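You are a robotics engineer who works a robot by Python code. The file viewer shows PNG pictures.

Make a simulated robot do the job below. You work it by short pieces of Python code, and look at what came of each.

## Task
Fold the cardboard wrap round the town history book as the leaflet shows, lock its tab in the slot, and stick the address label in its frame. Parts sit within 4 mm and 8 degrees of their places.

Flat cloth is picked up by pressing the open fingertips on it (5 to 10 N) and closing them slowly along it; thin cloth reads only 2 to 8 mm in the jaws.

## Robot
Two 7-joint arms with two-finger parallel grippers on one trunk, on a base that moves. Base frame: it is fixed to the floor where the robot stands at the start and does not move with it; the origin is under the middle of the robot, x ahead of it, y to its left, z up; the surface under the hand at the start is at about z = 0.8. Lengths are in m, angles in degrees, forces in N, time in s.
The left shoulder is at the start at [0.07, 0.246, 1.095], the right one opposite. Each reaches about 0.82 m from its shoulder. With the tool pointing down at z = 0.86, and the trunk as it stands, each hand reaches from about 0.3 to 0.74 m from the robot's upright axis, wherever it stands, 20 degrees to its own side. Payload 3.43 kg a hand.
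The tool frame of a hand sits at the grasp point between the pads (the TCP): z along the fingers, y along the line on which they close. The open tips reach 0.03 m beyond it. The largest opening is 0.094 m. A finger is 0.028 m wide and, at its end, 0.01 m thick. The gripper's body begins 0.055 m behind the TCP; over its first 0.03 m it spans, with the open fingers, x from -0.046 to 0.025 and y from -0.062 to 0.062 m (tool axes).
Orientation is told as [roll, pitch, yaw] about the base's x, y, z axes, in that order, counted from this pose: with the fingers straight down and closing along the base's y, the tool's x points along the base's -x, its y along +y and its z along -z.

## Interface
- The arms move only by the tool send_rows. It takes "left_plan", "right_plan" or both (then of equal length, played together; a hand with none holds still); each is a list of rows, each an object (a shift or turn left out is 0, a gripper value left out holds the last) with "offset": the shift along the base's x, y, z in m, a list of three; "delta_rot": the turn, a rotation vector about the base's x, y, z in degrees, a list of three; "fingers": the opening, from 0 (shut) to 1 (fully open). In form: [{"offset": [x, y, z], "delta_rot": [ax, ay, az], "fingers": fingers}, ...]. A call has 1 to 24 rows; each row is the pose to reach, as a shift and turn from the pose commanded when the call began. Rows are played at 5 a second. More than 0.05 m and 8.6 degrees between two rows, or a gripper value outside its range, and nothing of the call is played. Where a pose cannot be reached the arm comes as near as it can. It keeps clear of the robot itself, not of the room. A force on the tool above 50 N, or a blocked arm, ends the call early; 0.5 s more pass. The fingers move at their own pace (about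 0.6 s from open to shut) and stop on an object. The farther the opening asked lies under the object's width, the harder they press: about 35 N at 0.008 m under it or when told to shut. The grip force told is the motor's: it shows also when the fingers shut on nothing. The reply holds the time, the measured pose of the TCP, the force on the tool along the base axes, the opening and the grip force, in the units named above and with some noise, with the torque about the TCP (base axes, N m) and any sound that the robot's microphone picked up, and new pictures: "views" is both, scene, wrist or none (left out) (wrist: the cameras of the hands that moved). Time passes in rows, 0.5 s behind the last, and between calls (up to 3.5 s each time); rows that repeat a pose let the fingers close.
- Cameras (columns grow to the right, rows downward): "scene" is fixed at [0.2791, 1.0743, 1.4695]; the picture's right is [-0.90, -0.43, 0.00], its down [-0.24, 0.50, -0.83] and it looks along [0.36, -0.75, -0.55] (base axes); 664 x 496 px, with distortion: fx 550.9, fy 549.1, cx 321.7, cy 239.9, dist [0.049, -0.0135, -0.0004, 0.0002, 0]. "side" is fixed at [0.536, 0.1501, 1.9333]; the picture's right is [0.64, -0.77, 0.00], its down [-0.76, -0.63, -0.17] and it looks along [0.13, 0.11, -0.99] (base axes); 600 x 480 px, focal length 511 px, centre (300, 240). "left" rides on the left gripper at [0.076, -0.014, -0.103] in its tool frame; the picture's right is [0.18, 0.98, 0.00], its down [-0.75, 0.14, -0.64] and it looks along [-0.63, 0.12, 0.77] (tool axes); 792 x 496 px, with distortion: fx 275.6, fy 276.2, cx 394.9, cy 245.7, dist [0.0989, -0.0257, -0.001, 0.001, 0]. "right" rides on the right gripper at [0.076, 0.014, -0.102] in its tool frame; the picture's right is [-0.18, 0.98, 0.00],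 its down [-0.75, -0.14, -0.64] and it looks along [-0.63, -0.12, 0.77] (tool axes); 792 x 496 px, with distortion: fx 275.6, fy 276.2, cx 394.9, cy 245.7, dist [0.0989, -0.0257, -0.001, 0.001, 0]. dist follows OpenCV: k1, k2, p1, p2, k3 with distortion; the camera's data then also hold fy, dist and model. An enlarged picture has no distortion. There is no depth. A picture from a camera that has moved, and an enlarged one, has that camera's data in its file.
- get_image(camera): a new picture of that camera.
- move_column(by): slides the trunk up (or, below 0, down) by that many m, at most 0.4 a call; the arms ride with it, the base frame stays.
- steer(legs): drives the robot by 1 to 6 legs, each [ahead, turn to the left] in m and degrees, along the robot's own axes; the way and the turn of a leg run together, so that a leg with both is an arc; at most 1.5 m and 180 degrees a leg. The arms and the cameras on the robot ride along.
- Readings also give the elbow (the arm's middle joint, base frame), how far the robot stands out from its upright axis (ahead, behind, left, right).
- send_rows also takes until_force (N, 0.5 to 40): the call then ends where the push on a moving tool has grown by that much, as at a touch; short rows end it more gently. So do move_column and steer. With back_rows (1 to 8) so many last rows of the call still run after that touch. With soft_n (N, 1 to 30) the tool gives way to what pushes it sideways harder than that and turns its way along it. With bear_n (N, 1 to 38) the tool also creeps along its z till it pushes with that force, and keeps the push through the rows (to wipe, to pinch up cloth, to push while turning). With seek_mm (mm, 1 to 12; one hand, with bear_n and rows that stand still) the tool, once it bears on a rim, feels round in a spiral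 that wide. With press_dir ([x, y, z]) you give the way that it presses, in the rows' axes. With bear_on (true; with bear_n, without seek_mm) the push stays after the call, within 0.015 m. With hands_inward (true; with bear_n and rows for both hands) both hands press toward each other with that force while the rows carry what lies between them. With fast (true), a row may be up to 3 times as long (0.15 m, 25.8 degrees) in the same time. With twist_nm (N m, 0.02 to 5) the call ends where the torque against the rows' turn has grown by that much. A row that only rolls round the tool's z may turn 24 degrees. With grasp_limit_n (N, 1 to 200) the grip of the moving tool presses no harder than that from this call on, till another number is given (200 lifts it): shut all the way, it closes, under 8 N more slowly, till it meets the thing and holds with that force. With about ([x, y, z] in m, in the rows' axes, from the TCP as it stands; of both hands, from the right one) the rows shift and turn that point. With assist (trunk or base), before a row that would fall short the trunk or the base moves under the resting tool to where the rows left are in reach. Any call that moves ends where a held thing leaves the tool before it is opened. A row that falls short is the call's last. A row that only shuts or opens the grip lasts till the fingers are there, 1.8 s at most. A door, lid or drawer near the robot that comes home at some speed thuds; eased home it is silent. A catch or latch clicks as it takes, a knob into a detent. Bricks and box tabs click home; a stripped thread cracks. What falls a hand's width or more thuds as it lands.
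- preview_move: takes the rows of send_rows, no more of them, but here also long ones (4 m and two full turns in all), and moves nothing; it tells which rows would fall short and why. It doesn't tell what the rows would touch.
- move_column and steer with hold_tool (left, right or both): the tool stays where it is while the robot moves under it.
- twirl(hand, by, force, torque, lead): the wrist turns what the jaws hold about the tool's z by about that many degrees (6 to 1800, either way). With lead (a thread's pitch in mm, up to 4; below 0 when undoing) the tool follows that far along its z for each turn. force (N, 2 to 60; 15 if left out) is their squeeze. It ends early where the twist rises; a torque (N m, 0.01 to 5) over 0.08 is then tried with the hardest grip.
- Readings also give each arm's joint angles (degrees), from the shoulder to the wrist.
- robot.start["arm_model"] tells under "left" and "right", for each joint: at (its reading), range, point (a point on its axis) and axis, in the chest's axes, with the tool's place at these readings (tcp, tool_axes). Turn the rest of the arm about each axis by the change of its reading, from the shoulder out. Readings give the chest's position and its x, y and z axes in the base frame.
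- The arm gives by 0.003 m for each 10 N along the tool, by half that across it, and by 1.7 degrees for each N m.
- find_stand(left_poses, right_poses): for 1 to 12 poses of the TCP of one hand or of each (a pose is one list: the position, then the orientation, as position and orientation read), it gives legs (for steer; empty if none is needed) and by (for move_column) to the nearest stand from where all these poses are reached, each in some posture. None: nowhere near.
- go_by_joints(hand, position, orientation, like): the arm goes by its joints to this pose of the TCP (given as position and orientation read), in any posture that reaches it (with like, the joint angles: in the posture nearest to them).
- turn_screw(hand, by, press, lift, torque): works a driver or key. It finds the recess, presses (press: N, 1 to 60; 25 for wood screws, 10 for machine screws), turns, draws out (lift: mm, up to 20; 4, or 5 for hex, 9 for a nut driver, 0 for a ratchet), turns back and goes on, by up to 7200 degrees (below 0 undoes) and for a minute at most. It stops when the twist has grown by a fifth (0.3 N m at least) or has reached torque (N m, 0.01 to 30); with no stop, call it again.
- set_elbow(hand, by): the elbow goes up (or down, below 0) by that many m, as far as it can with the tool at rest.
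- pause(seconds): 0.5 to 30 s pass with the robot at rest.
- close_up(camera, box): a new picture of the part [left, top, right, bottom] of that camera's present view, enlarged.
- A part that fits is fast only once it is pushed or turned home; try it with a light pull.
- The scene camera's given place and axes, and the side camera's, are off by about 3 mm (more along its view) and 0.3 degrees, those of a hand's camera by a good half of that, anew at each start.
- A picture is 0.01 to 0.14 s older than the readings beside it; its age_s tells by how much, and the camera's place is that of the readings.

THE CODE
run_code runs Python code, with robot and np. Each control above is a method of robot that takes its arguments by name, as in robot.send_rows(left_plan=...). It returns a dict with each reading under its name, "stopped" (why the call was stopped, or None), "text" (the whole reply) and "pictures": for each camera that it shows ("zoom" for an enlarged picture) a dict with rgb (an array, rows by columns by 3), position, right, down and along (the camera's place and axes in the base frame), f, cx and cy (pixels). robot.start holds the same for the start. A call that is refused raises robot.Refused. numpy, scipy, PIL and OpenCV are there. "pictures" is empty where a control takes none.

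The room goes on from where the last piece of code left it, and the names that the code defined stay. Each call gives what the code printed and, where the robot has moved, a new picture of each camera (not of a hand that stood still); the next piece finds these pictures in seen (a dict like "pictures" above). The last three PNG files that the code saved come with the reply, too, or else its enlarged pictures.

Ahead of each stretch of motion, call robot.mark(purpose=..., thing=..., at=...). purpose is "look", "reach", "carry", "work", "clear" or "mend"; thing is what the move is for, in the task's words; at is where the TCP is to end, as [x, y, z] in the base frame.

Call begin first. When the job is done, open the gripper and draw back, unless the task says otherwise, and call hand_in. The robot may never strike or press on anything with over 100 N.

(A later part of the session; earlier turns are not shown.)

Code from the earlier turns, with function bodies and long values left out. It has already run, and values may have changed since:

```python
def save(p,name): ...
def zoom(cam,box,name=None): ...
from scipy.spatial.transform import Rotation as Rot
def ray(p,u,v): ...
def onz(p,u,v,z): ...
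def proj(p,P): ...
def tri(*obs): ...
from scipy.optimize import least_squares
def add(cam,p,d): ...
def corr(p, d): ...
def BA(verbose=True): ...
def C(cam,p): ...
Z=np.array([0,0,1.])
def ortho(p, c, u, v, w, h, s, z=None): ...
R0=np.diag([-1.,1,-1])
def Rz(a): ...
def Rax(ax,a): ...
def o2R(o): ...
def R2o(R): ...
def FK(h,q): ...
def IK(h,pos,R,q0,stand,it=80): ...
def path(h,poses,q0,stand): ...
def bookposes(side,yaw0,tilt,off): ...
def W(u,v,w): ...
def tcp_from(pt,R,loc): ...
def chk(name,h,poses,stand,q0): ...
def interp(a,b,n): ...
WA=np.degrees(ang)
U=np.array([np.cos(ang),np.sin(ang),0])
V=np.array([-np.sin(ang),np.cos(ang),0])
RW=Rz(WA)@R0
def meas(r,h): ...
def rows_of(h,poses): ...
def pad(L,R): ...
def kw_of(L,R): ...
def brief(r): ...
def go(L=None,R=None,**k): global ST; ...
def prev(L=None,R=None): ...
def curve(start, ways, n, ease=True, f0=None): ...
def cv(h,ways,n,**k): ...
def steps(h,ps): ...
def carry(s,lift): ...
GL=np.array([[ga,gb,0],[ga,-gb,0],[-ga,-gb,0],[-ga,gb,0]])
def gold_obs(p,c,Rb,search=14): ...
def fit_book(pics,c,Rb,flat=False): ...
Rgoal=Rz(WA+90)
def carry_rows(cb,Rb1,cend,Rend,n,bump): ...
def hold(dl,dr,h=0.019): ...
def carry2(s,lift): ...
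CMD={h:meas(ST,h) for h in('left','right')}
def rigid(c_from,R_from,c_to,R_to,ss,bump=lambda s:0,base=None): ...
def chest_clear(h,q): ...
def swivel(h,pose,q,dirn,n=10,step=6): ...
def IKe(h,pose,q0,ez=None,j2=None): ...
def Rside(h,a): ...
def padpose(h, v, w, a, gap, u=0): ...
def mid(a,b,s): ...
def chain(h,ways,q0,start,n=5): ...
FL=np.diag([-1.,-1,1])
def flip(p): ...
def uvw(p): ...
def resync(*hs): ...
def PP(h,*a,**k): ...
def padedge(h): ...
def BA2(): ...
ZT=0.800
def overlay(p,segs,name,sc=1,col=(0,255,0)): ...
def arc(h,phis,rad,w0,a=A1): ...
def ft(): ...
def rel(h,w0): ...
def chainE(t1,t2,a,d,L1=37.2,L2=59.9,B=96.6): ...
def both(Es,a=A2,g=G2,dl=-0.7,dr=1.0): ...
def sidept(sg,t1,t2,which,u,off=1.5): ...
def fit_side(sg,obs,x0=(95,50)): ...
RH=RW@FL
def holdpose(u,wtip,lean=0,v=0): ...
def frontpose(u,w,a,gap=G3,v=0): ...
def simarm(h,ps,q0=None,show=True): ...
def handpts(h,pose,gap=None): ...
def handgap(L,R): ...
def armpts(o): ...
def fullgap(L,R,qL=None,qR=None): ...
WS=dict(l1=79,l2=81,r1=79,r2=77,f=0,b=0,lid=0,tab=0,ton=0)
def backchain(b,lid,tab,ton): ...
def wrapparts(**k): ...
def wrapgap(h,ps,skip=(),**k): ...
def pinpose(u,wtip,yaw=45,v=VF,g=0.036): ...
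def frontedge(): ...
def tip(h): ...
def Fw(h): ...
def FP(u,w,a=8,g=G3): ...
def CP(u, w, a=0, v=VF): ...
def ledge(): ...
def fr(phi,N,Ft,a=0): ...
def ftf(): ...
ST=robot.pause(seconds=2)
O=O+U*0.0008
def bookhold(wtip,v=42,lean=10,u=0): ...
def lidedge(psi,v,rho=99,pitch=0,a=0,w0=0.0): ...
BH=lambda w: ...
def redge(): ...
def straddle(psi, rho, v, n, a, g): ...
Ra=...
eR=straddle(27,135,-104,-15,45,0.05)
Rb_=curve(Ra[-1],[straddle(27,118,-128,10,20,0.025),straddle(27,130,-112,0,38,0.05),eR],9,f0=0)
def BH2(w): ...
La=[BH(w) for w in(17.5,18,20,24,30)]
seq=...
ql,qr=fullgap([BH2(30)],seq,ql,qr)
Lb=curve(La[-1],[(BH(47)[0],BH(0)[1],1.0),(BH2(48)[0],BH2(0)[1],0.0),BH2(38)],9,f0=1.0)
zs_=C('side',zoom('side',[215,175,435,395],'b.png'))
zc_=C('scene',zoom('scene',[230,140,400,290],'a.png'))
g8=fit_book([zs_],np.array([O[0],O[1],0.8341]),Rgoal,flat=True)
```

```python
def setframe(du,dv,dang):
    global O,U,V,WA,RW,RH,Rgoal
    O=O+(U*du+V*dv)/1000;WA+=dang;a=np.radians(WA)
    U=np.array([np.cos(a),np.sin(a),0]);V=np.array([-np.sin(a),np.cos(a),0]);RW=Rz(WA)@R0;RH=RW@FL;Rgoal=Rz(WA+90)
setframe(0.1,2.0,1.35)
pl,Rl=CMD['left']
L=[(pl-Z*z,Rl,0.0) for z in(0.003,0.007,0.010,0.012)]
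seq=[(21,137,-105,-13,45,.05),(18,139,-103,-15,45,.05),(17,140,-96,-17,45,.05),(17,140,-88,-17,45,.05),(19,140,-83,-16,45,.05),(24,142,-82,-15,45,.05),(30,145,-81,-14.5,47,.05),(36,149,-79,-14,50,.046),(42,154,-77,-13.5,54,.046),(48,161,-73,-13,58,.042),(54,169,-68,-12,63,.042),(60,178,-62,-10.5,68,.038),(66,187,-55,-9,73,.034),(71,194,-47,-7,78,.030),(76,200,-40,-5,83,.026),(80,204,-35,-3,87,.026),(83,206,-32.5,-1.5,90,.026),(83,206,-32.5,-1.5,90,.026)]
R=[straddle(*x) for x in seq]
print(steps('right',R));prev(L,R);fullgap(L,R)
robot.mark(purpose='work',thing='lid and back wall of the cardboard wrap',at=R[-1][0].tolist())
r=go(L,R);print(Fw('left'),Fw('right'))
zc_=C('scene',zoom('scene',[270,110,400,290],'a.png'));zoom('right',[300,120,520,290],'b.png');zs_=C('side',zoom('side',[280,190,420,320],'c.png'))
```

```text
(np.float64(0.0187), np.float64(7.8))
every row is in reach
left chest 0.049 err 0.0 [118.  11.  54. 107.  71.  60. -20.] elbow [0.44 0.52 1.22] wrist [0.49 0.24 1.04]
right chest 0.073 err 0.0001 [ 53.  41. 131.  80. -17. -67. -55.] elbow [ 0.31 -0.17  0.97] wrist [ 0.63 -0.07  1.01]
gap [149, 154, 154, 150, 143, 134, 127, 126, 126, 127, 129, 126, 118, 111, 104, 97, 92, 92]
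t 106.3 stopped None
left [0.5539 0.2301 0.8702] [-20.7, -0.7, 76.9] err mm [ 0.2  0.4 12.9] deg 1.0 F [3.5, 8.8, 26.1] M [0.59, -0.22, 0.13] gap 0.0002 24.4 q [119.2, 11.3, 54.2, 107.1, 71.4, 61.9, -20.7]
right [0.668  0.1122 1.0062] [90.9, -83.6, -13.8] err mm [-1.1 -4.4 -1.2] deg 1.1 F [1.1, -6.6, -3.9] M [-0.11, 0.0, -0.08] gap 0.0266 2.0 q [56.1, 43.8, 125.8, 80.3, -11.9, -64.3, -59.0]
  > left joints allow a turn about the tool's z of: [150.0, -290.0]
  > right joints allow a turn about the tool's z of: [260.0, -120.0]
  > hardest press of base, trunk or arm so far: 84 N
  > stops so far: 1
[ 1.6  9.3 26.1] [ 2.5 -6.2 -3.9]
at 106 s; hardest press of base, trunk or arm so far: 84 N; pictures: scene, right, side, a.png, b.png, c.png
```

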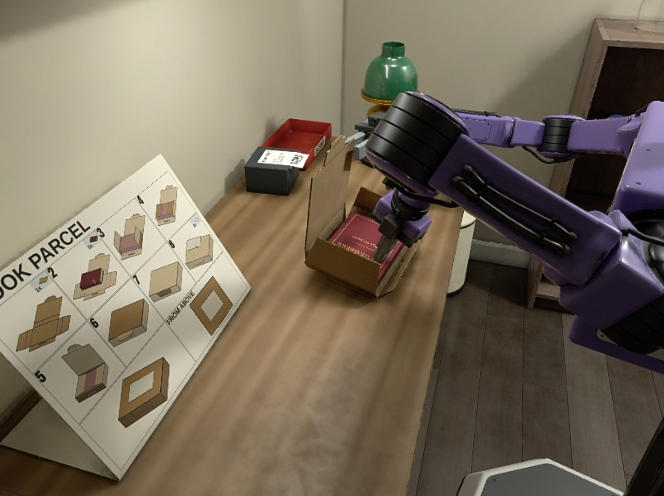

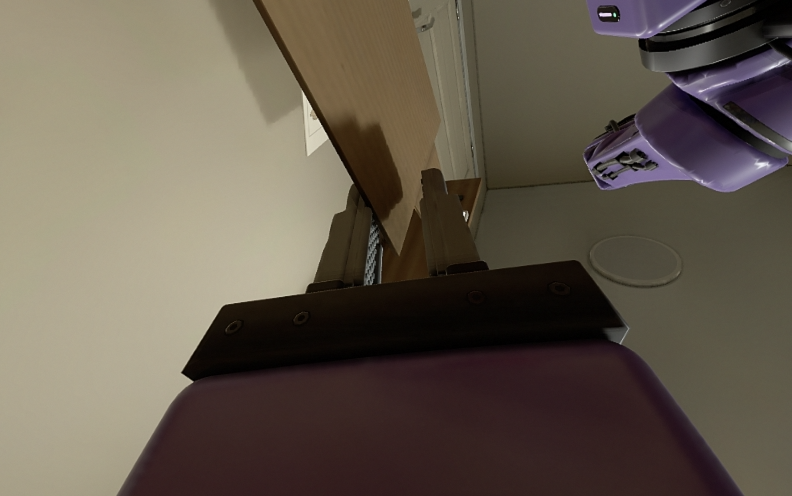

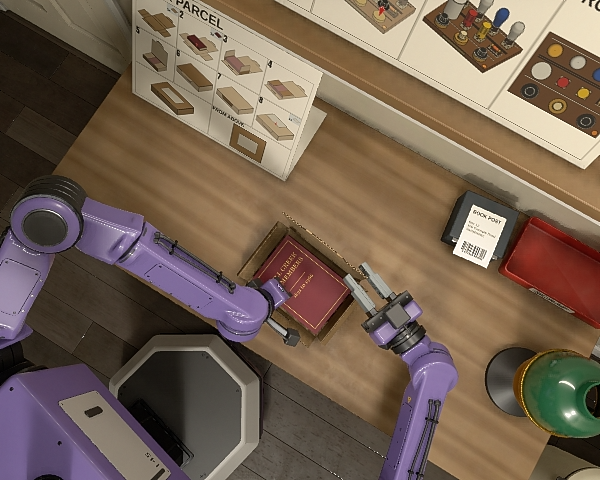

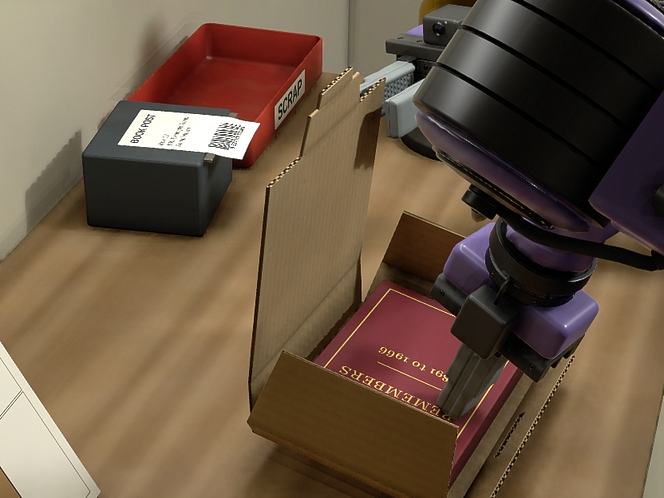

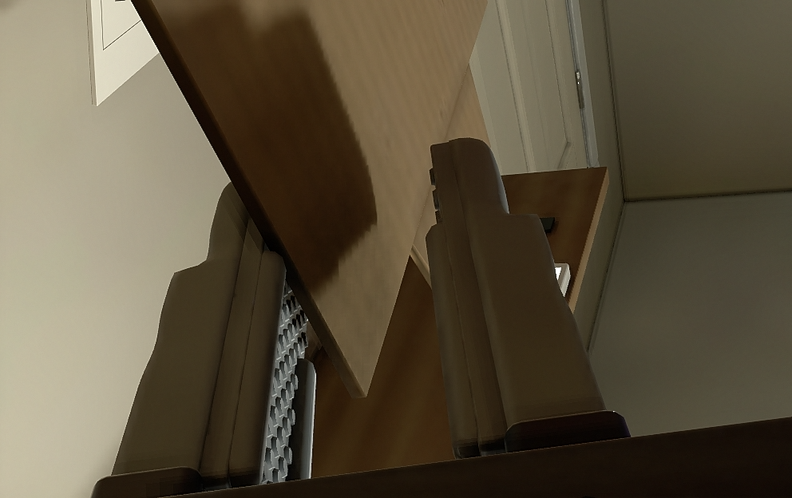

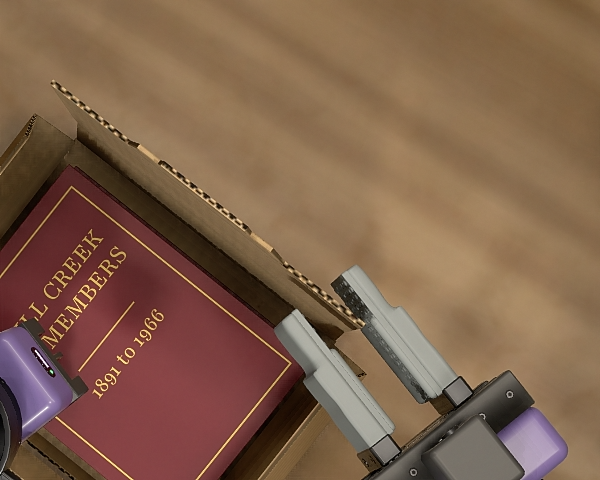

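```python
z1=C('side',zoom('side',[225,195,385,355],'b.png'));z2=C('scene',zoom('scene',[285,125,425,305],'a.png'))
pts=[onz(z1,*q,0.8341) for q in((0,0),)]
g9=None
for yaw in (88,90,92):
    try:
        cc=(onz(zs_,73,168,0.8341)+onz(zs_,305,375,0.8341))/2-Rz(yaw-90)@np.array([0.064,0,0])
        g9=fit_book([z1],cc,Rz(yaw),flat=True)
    except Exception as ex: print(ex)
```

```text
n [87] rms 1.04 [0.6053 0.2086 0.8341] [-0.0002 -0.0003 90.1197]
n [87] rms 1.05 [0.6053 0.2086 0.8341] [-0.0002 -0.0003 90.1106]
n [87] rms 1.04 [0.6053 0.2086 0.8341] [-0.0002 -0.0003 90.1303]
at 106 s; hardest press of base, trunk or arm so far: 84 N; pictures: b.png, a.png
```

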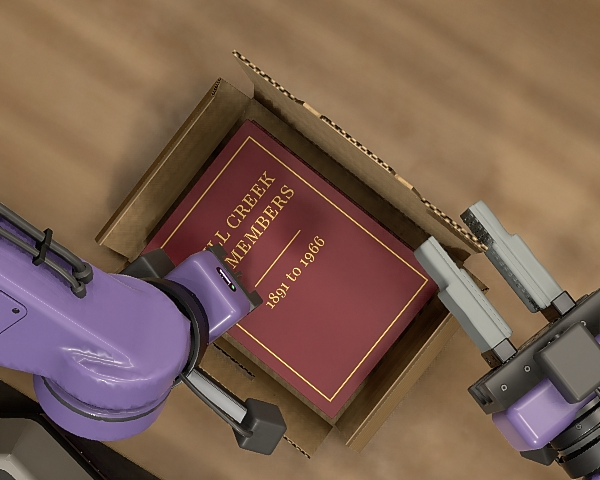

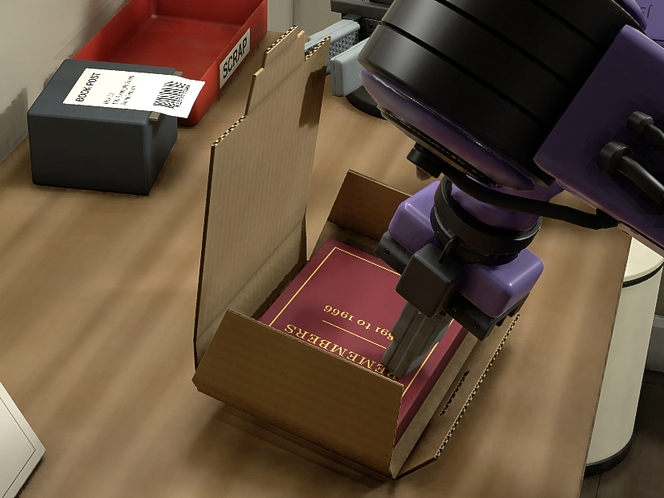

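```python
def wpt(name,s):
    # wrap-frame point (mm) of a named corner, on the board's mid plane
    part,which,side=name.split('_');sg=1 if side in 'LB' else -1
    if part in('l','r'):
        g=1 if part=='l' else -1;t1,ph=np.radians([s[part+'1'],s[part+'1']+s[part+'2']])
        B=np.array([96.6,1.5]);M=B+37.2*np.array([np.cos(t1),np.sin(t1)]);T=M+59.9*np.array([np.cos(ph),np.sin(ph)])
        q,hw={'root':(B,74),'mid':(M,73.5),'tip':(T,63.5)}[which];return np.array([sg*hw,g*q[0],q[1]])
    if part=='f':
        f=np.radians(s['f']);d,hw={'root':(0,96.6),'top':(38.5,96.6),'slot0':(10.5,30),'slot1':(17.3,30)}[which];return np.array([-76.4-d*np.cos(f),sg*hw,1.5+d*np.sin(f)])
    c=backchain(s['b'],s['lid'],s['tab'],s['ton'])
    i,hw={'root':(0,96.6),'hinge':(1,96.6),'end':(2,96.6),'tab0':(2,47.5),'tab':(3,39),'ton0':(3,28),'ton':(4,24.4)}[which];return np.array([c[i][0],sg*hw,c[i][1]])
def fit_wrap(obs,free,tilt=False,x0=(0,0,0),**init):
    s0=dict(WS,**init);B=np.array([U,V,Z]).T
    def model(x):
        s=dict(s0);s.update({k:x[6+i] for i,k in enumerate(free)});return s,Rot.from_euler('xyz',[x[3],x[4],x[2]],degrees=True).as_matrix(),np.array([x[0],x[1],x[5]])
    def res(x):
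        s,Rm_,t=model(x);r=[proj(p,O+B@(Rm_@wpt(n,s)+t)/1000)[0]-q for p,n,q in obs]
        return np.r_[np.concatenate(r),x[3:6]*(0.05 if tilt else 100),(x[6:]-[s0[k] for k in free])*0.01]
    sol=least_squares(res,np.r_[x0,0,0,0,[s0[k] for k in free]],loss='soft_l1',f_scale=2);s,Rm_,t=model(sol.x)
    print('du,dv,yaw,roll,pitch,dz',np.round(sol.x[:6],1),{k:round(float(s[k]),1) for k in free},'res',np.round(sol.fun[:2*len(obs)]).astype(int))
    return sol.x[:6],s
obs=[(z1,'b_end_L',(235,51)),(z1,'b_tab_L',(318,117)),(z1,'b_tab_R',(412,187)),(z1,'l_tip_B',(219,78)),(z1,'l_tip_F',(96,240)),(z1,'r_mid_F',(348,450)),(z1,'f_top_R',(311,457)),(z1,'f_root_R',(334,424)),
(z2,'b_end_L',(211,146)),(z2,'b_end_R',(329,37)),(z2,'b_tab_L',(255,75)),(z2,'b_ton_L',(268,50)),(z2,'b_ton_R',(296,26)),(z2,'l_tip_B',(229,309)),(z2,'l_mid_B',(193,379)),(z2,'l_tip_F',(403,385)),(z2,'f_top_L',(436,458)),(z2,'f_root_L',(395,477)),(z2,'r_tip_B',(349,169)),(z2,'b_hinge_L',(195,345))]
x,s=fit_wrap(obs,['b','lid','f','l1','l2','r1','r2'],tilt=True,x0=(8,14,12),b=75,lid=8)
g9=fit_book([z1,z2],g9[0],g9[1]);print(uvw(g9[0]),WA)
```

```text
du,dv,yaw,roll,pitch,dz [ 14.4  17.4  12.6   0.4 -10.5  13.9] {'b': 76.4, 'lid': 8.6, 'f': 56.2, 'l1': 50.3, 'l2': 50.1, 'r1': 62.9, 'r2': 35.8} res [  1   2 -10 -11   1   2  -8  17   1   1   2  -3  -1   1  -2   3   2   0
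   0   1   0   0  -2   1  -1  -1  -2   0   0  -1  -2   0  -1  -1   0   1
  -1  -1   0  -3]
n [87, 37] rms 0.25 [0.6039 0.2081 0.8475] [-11.1055   0.0749  90.1219]
[ 7.3 13.5 47.5] -12.030984231669903
at 106 s; hardest press of base, trunk or arm so far: 84 N; pictures: none, as the robot has not moved
```

```python
B0=np.array([U,V,Z]).T;Rt=B0@Rot.from_euler('xyz',[x[3],x[4],x[2]],degrees=True).as_matrix();Ot=O+B0@np.array([x[0],x[1],x[5]])/1000
pm,Rm_=meas(ST,'right');g=ST['right_finger_gap']
pe=Rt.T@(pm+Rm_@np.array([0,-g/2,0.03])-Ot)*1000;zt=Rt.T@Rm_[:,2];xt=Rt.T@Rm_[:,0];print('pad edge in box',pe,zt,xt)
d_=(pe[1]+96.6)/zt[1];pc=pe-zt*d_;print('contact',pc,'d',d_,'psi',np.degrees(np.arctan2(pc[2]-1.5,pc[0]-76.4)),'rho',np.hypot(pc[2]-1.5,pc[0]-76.4))
hinge=Ot+Rt@np.array([-0.0764,0,0]);Uf=Rz(x[2])@U;Onew=hinge+Uf*0.0764;Onew[2]=ZT;print(uvw(Onew),hinge)
```

```text
pad edge in box [108.6208 -71.4111 174.592 ] [ 0.2289  0.9723 -0.0476] [-0.2866  0.0206 -0.9578]
contact [102.6894 -96.6    175.8239] d 25.907147600920833 psi 81.42398495452929 rho 176.29510025086282
[15.6 17.7  0. ] [0.5366 0.2098 0.8   ]
at 106 s; hardest press of base, trunk or arm so far: 84 N; pictures: none, as the robot has not moved
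```

```python
Rb_now=Rt.T@Rm_;loc=Rm_.T@(Ot+Rt@pc/1000-pm)
cmd_off=CMD['right'][0]-pm;cmd_rot=CMD['right'][1]@Rm_.T
setframe(15.6,17.7,float(x[2]))
Bn=np.array([U,V,Z]).T
Rb_goal=Bn.T@(Rax(V,-86)@Rside('right',89))
R=[]
for s_ in(0.12,0.28,0.46,0.64,0.8,0.92,1.0):
    Rbox=mid(Rt,Bn,s_);Ob=hinge+Rbox@np.array([0.0764,0,0]);Rtool=Rbox@mid(Rb_now,Rb_goal,s_)
    k_=max(0,1-s_*1.6)
    R.append((Ob+Rbox@pc/1000-Rtool@loc+cmd_off*k_,mid(Rtool,cmd_rot@Rtool,k_),0.026/0.094))
Rfin=Rax(V,-89.5)@Rside('right',90)
R+=[(R[-1][0],mid(R[-1][1],Rfin,.5),0.0),(R[-1][0],Rfin,0.0),(R[-1][0],Rfin,0.0),(R[-1][0],Rfin,0.0)]
pl,Rl=CMD['left'];pml=meas(ST,'left')[0]
L=[(pl+Z*z,Rl,0.0) for z in(0,0,0,0,0.001,0.002,0.003,0.004)]
print(steps('right',R));prev(L,R)
robot.mark(purpose='mend',thing='lid of the cardboard wrap',at=R[-1][0].tolist())
r=go(L,R);print(Fw('left'),Fw('right'))
z1=C('side',zoom('side',[225,195,385,355],'b.png'));z2=C('scene',zoom('scene',[285,125,425,305],'a.png'))
```

```text
(np.float64(0.0084), np.float64(2.1))
every row is in reach
t 108.6 stopped None
left [0.5527 0.2301 0.8648] [-20.5, 0.1, 76.5] err mm [-1.   0.4  3.5] deg 0.5 F [3.8, 1.7, 6.7] M [0.09, -0.14, -0.02] gap 0.0002 25.0 q [118.6, 11.7, 54.2, 107.3, 71.2, 60.9, -20.5]
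right [0.7014 0.1083 0.9765] [109.2, -88.7, -18.5] err mm [-1.9 -2.6 -0.3] deg 0.9 F [-1.2, -3.4, 3.2] M [0.1, 0.52, 0.2] gap 0.0019 34.6 q [64.9, 26.1, 123.7, 45.9, -0.1, -99.1, -59.4]
  > left joints allow a turn about the tool's z of: [150.0, -290.0]
  > right joints allow a turn about the tool's z of: [250.0, -120.0]
  > hardest press of base, trunk or arm so far: 84 N
  > stops so far: 1
[3.8 1.7 6.7] [-1.2 -3.4  3.2]
at 109 s; hardest press of base, trunk or arm so far: 84 N; pictures: scene, right, left, side, b.png, a.png
```

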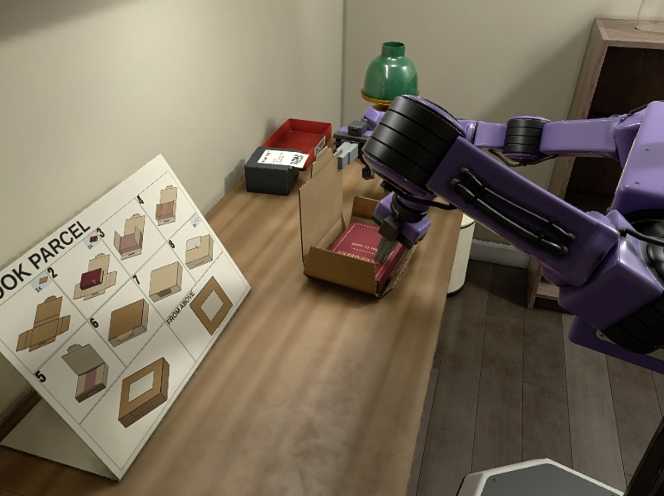

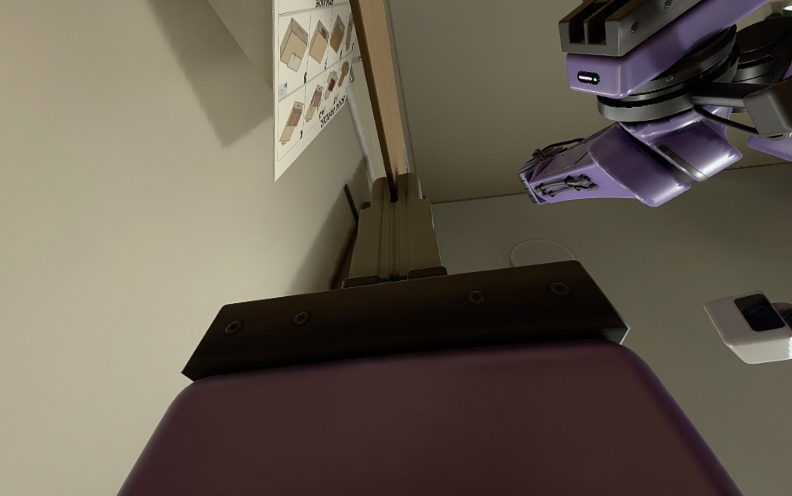

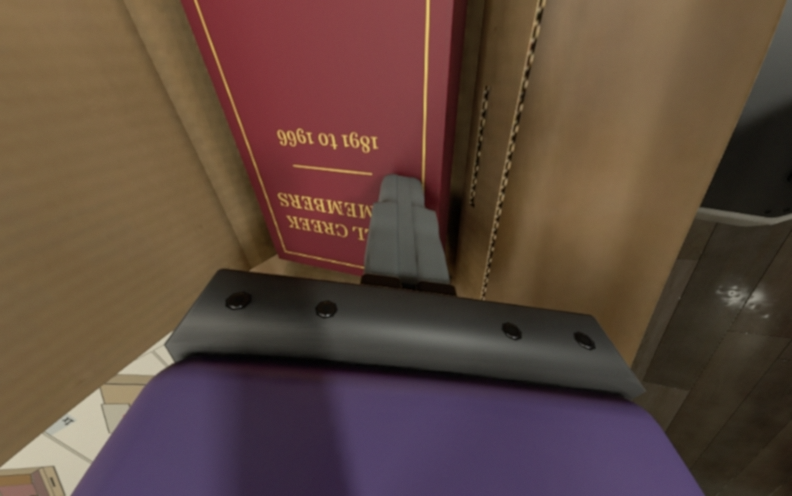

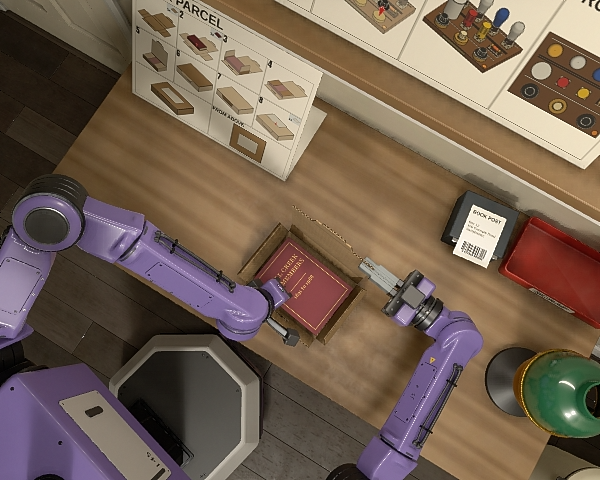

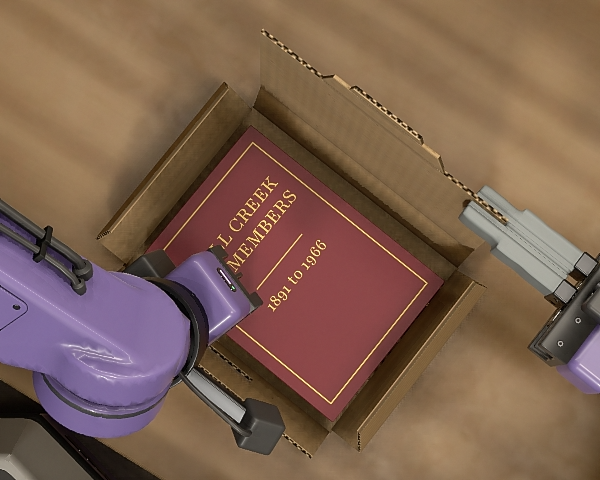

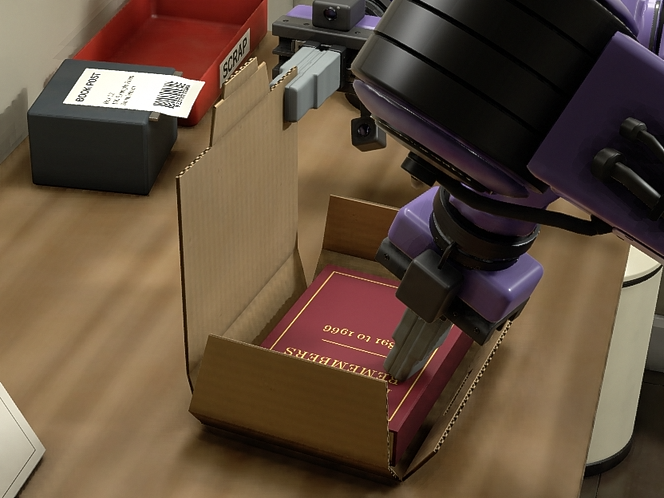

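```python
obs=[(z1,'b_end_L',(262,30)),(z1,'b_tab0_L',(321,78)),(z1,'b_ton_L',(366,93)),(z1,'b_ton_R',(421,138)),(z1,'b_hinge_L',(260,87)),(z1,'l_tip_B',(226,82)),(z1,'l_tip_F',(98,238)),(z1,'r_mid_F',(359,450)),(z1,'r_mid_B',(487,287)),(z1,'f_top_R',(311,457)),(z1,'f_root_R',(331,428)),(z1,'b_hinge_R',(474,249)),
(z2,'b_end_L',(178,178)),(z2,'b_end_R',(296,68)),(z2,'b_ton_L',(226,83)),(z2,'b_ton_R',(255,58)),(z2,'l_tip_B',(208,335)),(z2,'l_mid_B',(190,411)),(z2,'l_tip_F',(387,383)),(z2,'f_top_L',(433,456)),(z2,'f_root_L',(397,480)),(z2,'r_tip_B',(330,196)),(z2,'b_hinge_L',(190,375))]
x,s=fit_wrap(obs,['b','lid','f','l1','l2','r1','r2'],tilt=True,b=65,lid=25)
g9=fit_book([z1,z2],np.array([O[0],O[1],0.836]),Rgoal);print(uvw(g9[0]),WA)
pm,Rm_=meas(ST,'right');print(uvw(pm),Rm_.T@np.array([U,V,Z]).T)
```

```text
du,dv,yaw,roll,pitch,dz [-3.4  0.3  0.4  0.5 -0.7 -1.5] {'b': 76.4, 'lid': 11.2, 'f': 54.5, 'l1': 50.5, 'l2': 49.8, 'r1': 49.2, 'r2': 51.9} res [ 0  2  2  1 -9 -4  0  1  0 -1 -1  4 11 -9  2  0 -1 -1  1  0 -1  2 -2  2
  1  0 -1  0 -1  0  0 -1  1  0 -1 -2 -3  1  2 -1  3  2  0  0 -2  0]
n [0, 0] rms 0.0 [-5.6278  0.1508  0.8344] [ 0.192  -0.0526 90.4301]
[-6241.     -1.     34.4] 0.5384040433773514
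[  87.5 -103.   176.5] [[-0.0214  0.0074 -0.9997]
 [-0.9998 -0.0029  0.0214]
 [-0.0027  1.      0.0075]]
at 109 s; hardest press of base, trunk or arm so far: 84 N; pictures: none, as the robot has not moved
```

```python
x,s=fit_wrap(obs,['b','lid','f','l1','l2','r1','r2'],tilt=False,b=76,lid=11)
cs=[onz(z1,*q,0.8341) for q in((252,142),(428,282),(332,403))];cc=(cs[0]+cs[2])/2;print(uvw(cc))
g9=fit_book([z1],cc,Rgoal,flat=True);print(uvw(g9[0]))
```

```text
du,dv,yaw,roll,pitch,dz [-4.1 -0.5  0.2  0.  -0.  -0. ] {'b': 76.2, 'lid': 12.2, 'f': 54.7, 'l1': 49.6, 'l2': 51.1, 'r1': 50.4, 'r2': 52.7} res [ -1   1   1   1 -11  -5  -1   0   1  -1  -1   4  10 -10   1   0  -1   0
   0   0  -1   3  -2   3   0   1   0  -1  -2   0  -1  -2   0   1  -1  -1
  -4   0   2  -3   4   0  -1   0  -2   0]
[-8.9 -4.3 34.1]
n [88] rms 0.26 [0.6037 0.2065 0.8341] [ 0.      0.0001 90.1767]
[-9.2 -4.  34.1]
at 109 s; hardest press of base, trunk or arm so far: 84 N; pictures: none, as the robot has not moved
```

```python
setframe(-4.1,-0.5,0.2)
def crease_overlay(p,name):
    segs=[[W(-76.4,v,3) for v in np.linspace(-96.6,96.6,14)],[W(76.4,v,3) for v in np.linspace(-96.6,96.6,14)],[W(u,96.6,3) for u in np.linspace(-74,74,12)],[W(u,-96.6,3) for u in np.linspace(-74,74,12)]]
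    overlay(p,segs,name,2)
crease_overlay(C('side',zoom('side',[285,295,355,351])),'a.png')
crease_overlay(C('side',zoom('side',[315,250,385,306])),'b.png')
crease_overlay(C('side',zoom('side',[240,210,320,290])),'c.png')
```

```text
at 109 s; hardest press of base, trunk or arm so far: 84 N; pictures: a.png, b.png, c.png
```

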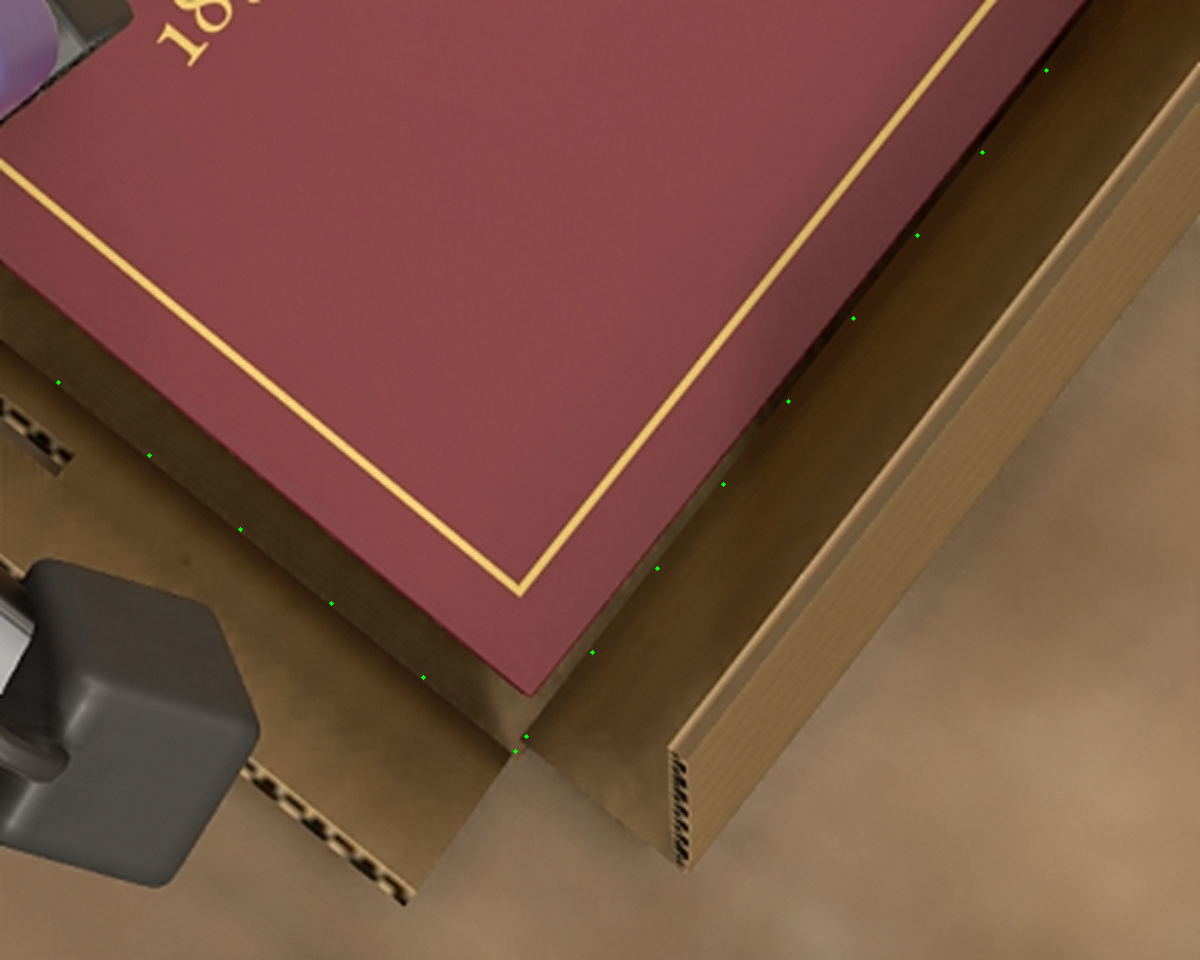

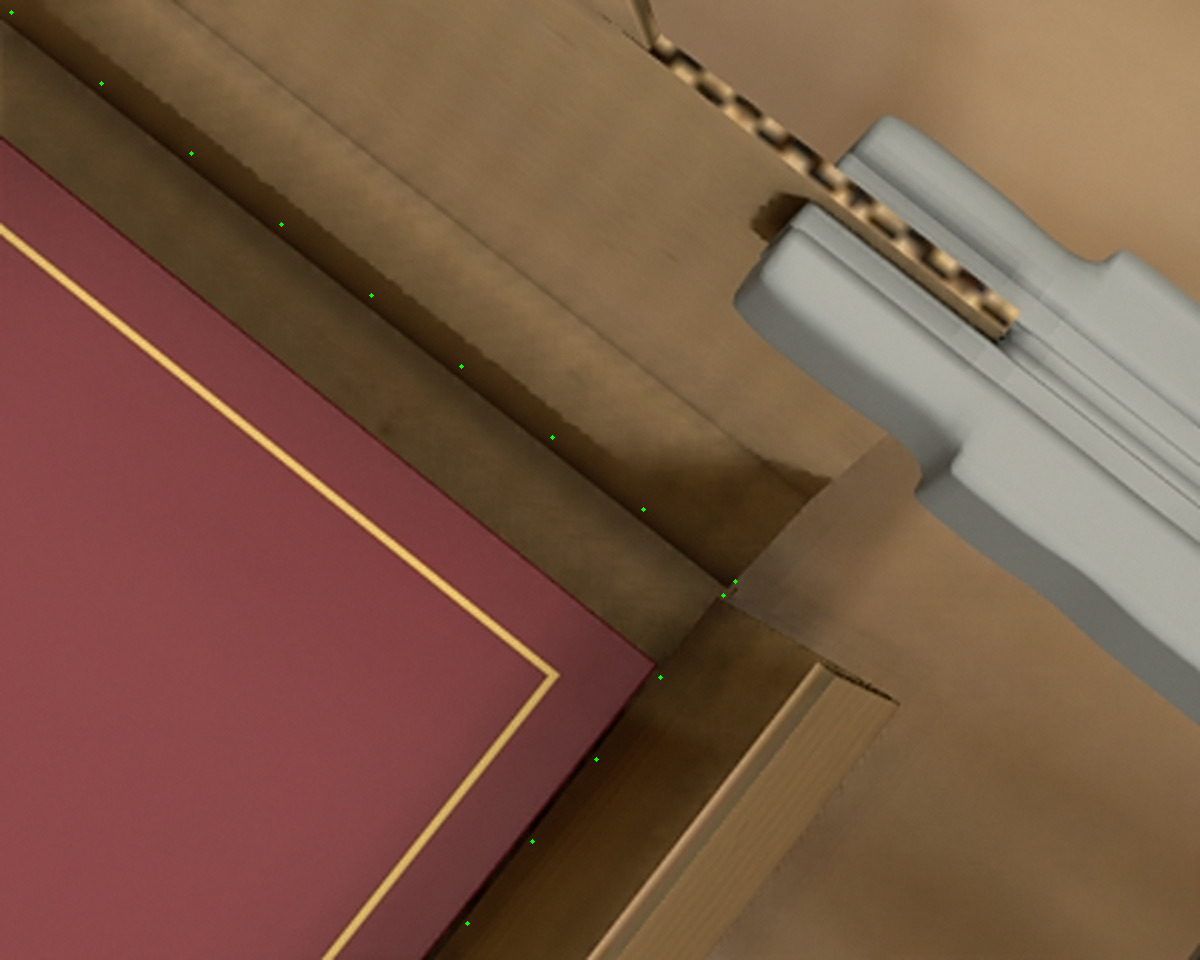

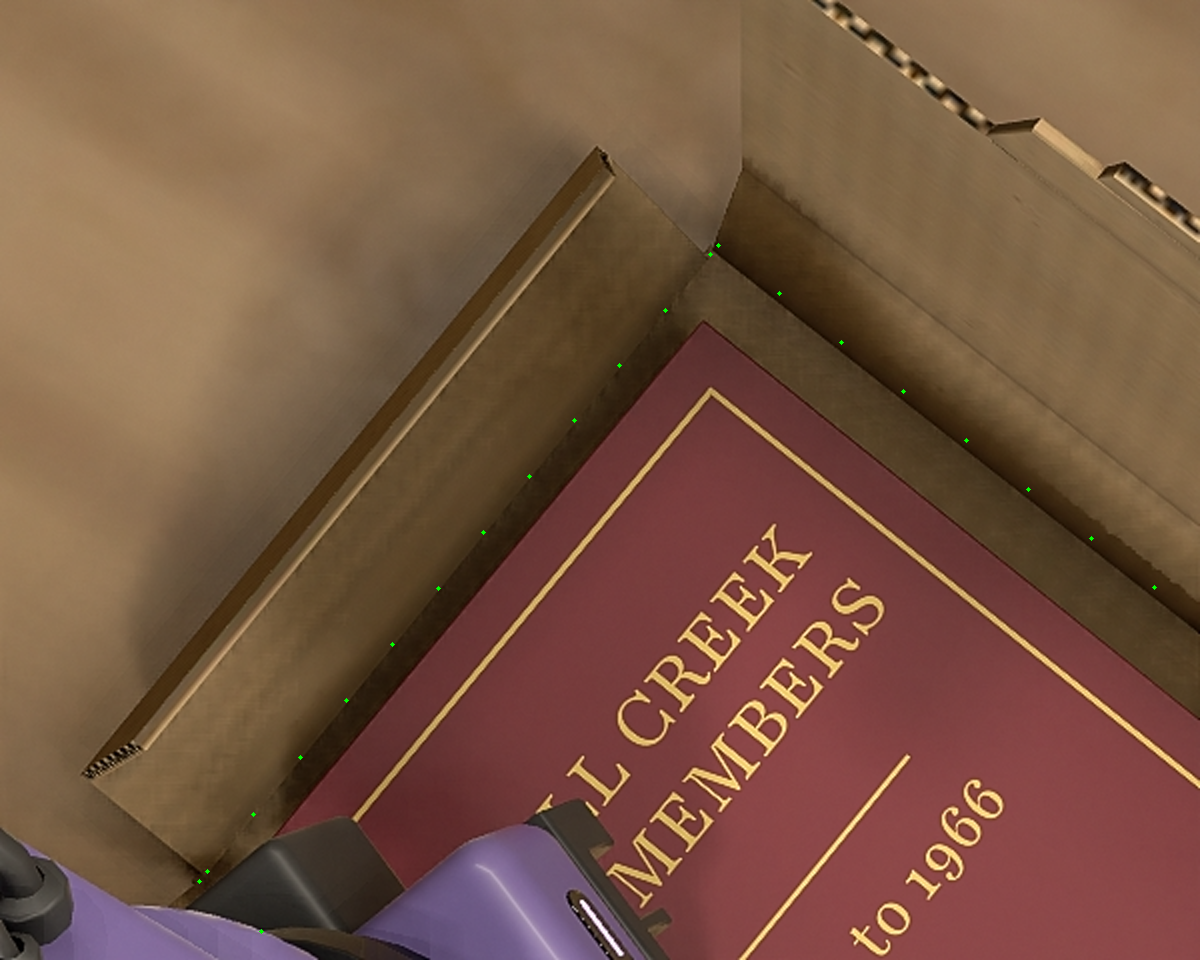

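```python
import inspect
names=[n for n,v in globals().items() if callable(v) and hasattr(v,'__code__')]
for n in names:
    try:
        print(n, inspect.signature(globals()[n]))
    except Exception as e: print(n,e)
print(WS)
print(O,U,V,WA)
r=robot.get_image(camera='scene'); 
from PIL import Image
Image.fromarray(r['pictures']['scene']['rgb']).save('s1.png')
r=robot.get_image(camera='side'); 
Image.fromarray(r['pictures']['side']['rgb']).save('s2.png')
```

```text
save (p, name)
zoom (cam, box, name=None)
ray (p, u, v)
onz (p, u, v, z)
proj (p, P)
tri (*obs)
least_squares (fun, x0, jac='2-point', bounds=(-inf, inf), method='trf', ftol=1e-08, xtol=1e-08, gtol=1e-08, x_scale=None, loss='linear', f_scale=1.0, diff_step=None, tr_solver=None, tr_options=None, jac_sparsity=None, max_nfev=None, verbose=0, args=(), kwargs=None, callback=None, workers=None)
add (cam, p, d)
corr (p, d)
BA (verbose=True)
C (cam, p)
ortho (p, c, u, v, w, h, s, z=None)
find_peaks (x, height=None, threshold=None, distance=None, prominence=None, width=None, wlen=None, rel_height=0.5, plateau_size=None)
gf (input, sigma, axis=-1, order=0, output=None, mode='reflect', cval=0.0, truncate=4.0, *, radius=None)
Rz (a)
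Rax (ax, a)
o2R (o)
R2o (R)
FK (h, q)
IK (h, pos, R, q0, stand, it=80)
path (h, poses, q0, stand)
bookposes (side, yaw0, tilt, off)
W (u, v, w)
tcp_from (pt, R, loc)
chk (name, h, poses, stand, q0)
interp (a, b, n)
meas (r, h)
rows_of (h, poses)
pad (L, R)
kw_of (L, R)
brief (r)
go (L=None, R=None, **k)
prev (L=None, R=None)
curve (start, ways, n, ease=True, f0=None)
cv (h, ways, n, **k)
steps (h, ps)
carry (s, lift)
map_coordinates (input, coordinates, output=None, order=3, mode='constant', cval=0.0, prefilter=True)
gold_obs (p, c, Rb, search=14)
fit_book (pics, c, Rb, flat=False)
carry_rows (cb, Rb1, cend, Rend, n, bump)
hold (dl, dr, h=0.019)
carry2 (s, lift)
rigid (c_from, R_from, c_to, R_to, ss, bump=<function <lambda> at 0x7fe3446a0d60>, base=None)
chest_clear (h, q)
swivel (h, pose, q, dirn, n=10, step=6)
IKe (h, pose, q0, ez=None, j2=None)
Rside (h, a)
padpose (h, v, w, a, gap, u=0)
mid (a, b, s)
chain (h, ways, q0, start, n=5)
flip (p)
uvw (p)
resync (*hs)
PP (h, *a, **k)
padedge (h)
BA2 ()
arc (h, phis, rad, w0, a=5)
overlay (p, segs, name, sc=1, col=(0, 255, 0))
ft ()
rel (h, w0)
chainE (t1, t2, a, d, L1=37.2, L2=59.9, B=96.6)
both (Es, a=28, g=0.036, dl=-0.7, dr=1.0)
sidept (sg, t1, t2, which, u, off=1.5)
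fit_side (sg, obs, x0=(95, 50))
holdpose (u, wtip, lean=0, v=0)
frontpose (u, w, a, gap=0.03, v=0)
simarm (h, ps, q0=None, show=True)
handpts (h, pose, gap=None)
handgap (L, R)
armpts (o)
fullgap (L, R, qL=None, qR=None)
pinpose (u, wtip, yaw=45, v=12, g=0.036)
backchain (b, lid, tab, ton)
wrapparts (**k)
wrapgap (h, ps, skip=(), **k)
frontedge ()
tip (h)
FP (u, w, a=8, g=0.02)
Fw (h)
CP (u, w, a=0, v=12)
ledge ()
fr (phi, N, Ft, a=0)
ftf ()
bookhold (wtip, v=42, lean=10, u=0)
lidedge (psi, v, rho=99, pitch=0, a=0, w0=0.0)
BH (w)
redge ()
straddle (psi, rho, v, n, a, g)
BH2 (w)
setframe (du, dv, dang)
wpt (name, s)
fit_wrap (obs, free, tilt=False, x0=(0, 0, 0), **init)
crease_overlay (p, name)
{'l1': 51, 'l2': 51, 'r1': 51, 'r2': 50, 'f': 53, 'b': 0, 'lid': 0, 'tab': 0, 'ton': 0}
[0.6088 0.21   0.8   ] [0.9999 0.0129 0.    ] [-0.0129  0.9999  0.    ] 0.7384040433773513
at 109 s; hardest press of base, trunk or arm so far: 84 N; pictures: s1.png, s2.png
```

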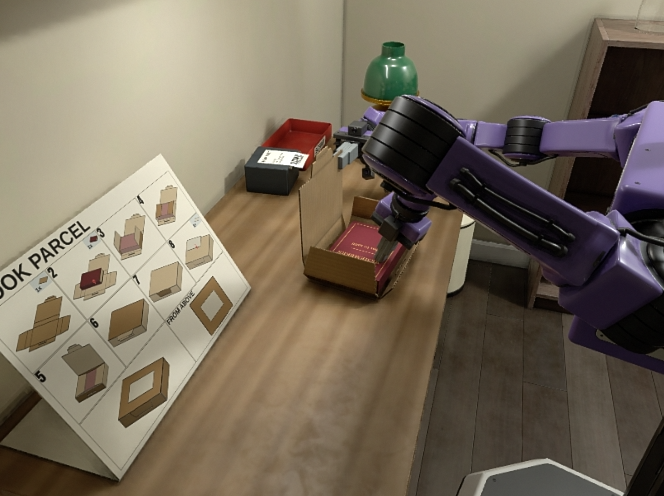

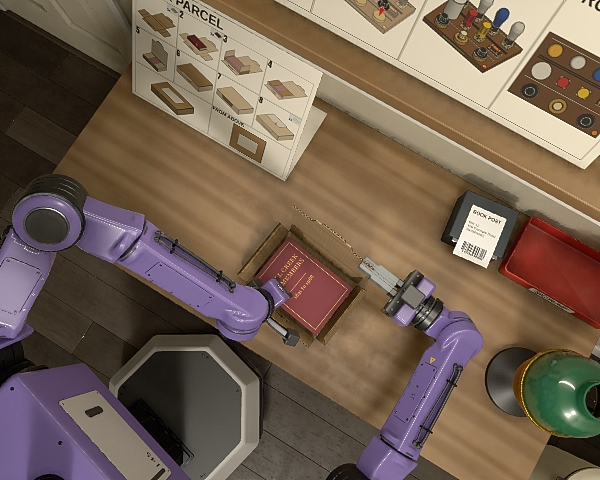

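```python
z=zoom('scene',[0,140,260,490],'z1.png')
z=zoom('side',[130,0,330,185],'z2.png')
```

```text
at 109 s; hardest press of base, trunk or arm so far: 84 N; pictures: z1.png, z2.png
```

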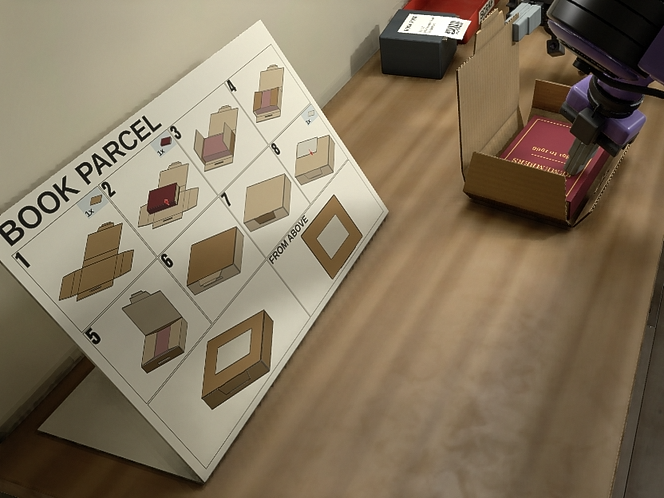

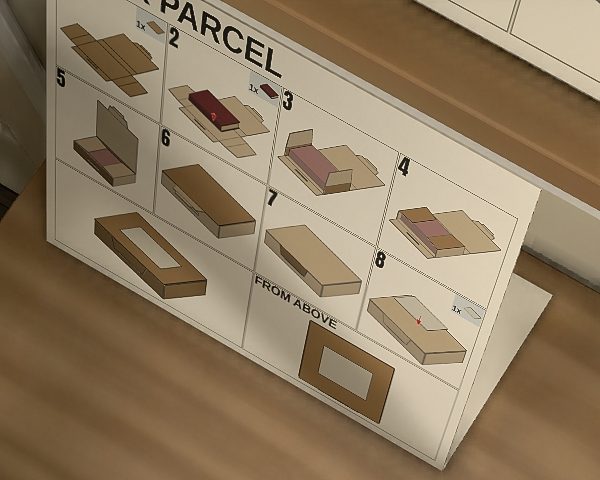

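```python
zs=zoom('side',[225,195,395,350],'z1.png')
zc=zoom('scene',[280,130,440,305],'z2.png')
r=robot.get_image(camera='left'); Image.fromarray(r['pictures']['left']['rgb']).save('s1.png')
```

```text
at 109 s; hardest press of base, trunk or arm so far: 84 N; pictures: z1.png, z2.png, s1.png
```

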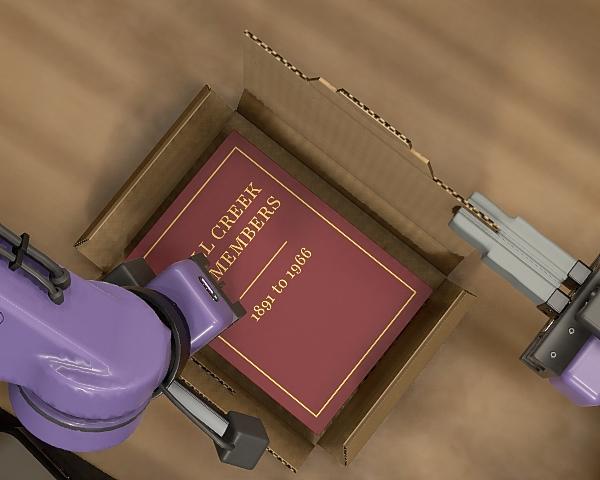

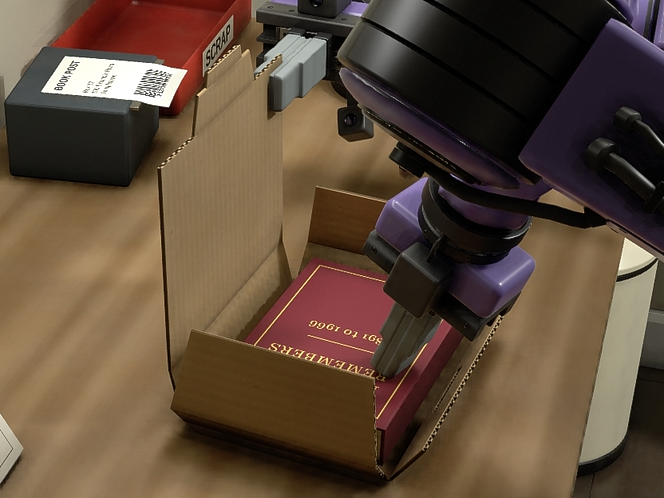

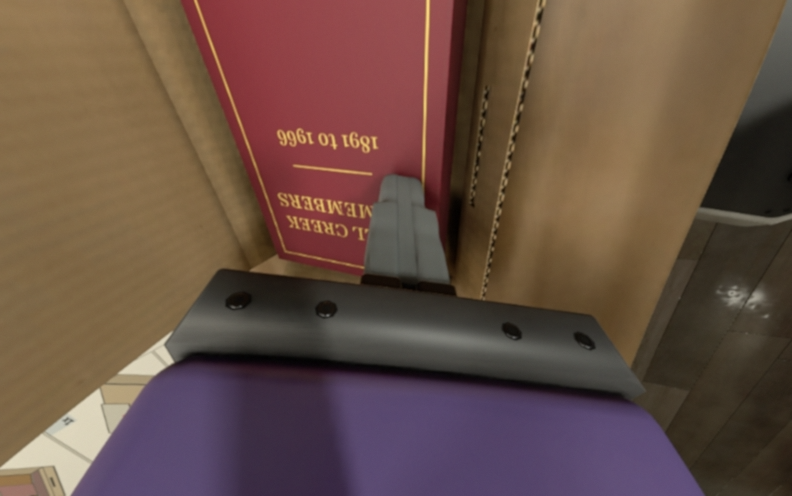

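```python
ps=C('side',zs);pc=C('scene',zc)
cb,Rb_=fit_book([ps],W(-5.1,-3.5,18.6),Rgoal,flat=True)
print(uvw(cb),GL)
def lidoverlay(p,name,sc=2,**k):
    s=dict(WS,**k);segs=[]
    for a,b in (('b_root','b_hinge'),('b_hinge','b_end'),('b_tab0','b_tab'),('b_ton0','b_ton'),('f_root','f_top')):
        for sd in 'LR':
            segs.append([W(*q) for q in np.linspace(wpt(a+'_'+sd,s),wpt(b+'_'+sd,s),8 if b=='b_end' else 3)])
    for n in 'lr':
        for a,b in (('root','mid'),('mid','tip')):
            for sd in 'BF': segs.append([W(*q) for q in np.linspace(wpt(n+'_'+a+'_'+sd,s),wpt(n+'_'+b+'_'+sd,s),3)])
    segs.append([W(*wpt('f_%s_%s'%(a,sd),s)) for a in('slot0','slot1') for sd in 'LR'])
    overlay(p,segs,name,sc)
lidoverlay(ps,'z1.png',b=76,lid=12);lidoverlay(pc,'z2.png',b=76,lid=12)
print(Fw('left'),Fw('right'),ST['right_moment'],uvw(meas(ST,'right')[0]),tip('left'))
```

```text
n [88] rms 1.16 [0.605  0.2072 0.8186] [-0.0002 -0.0003 89.8756]
[-3.8 -2.8 18.6] [[ 0.0809  0.0549  0.    ]
 [ 0.0809 -0.0549  0.    ]
 [-0.0809 -0.0549  0.    ]
 [-0.0809  0.0549  0.    ]]
[3.8 1.7 6.7] [-1.2 -3.4  3.2] [0.1, 0.52, 0.2] [  91.3 -102.9  176.5] [-45.7  18.2  36.7]
at 109 s; hardest press of base, trunk or arm so far: 84 N; pictures: z1.png, z2.png
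```

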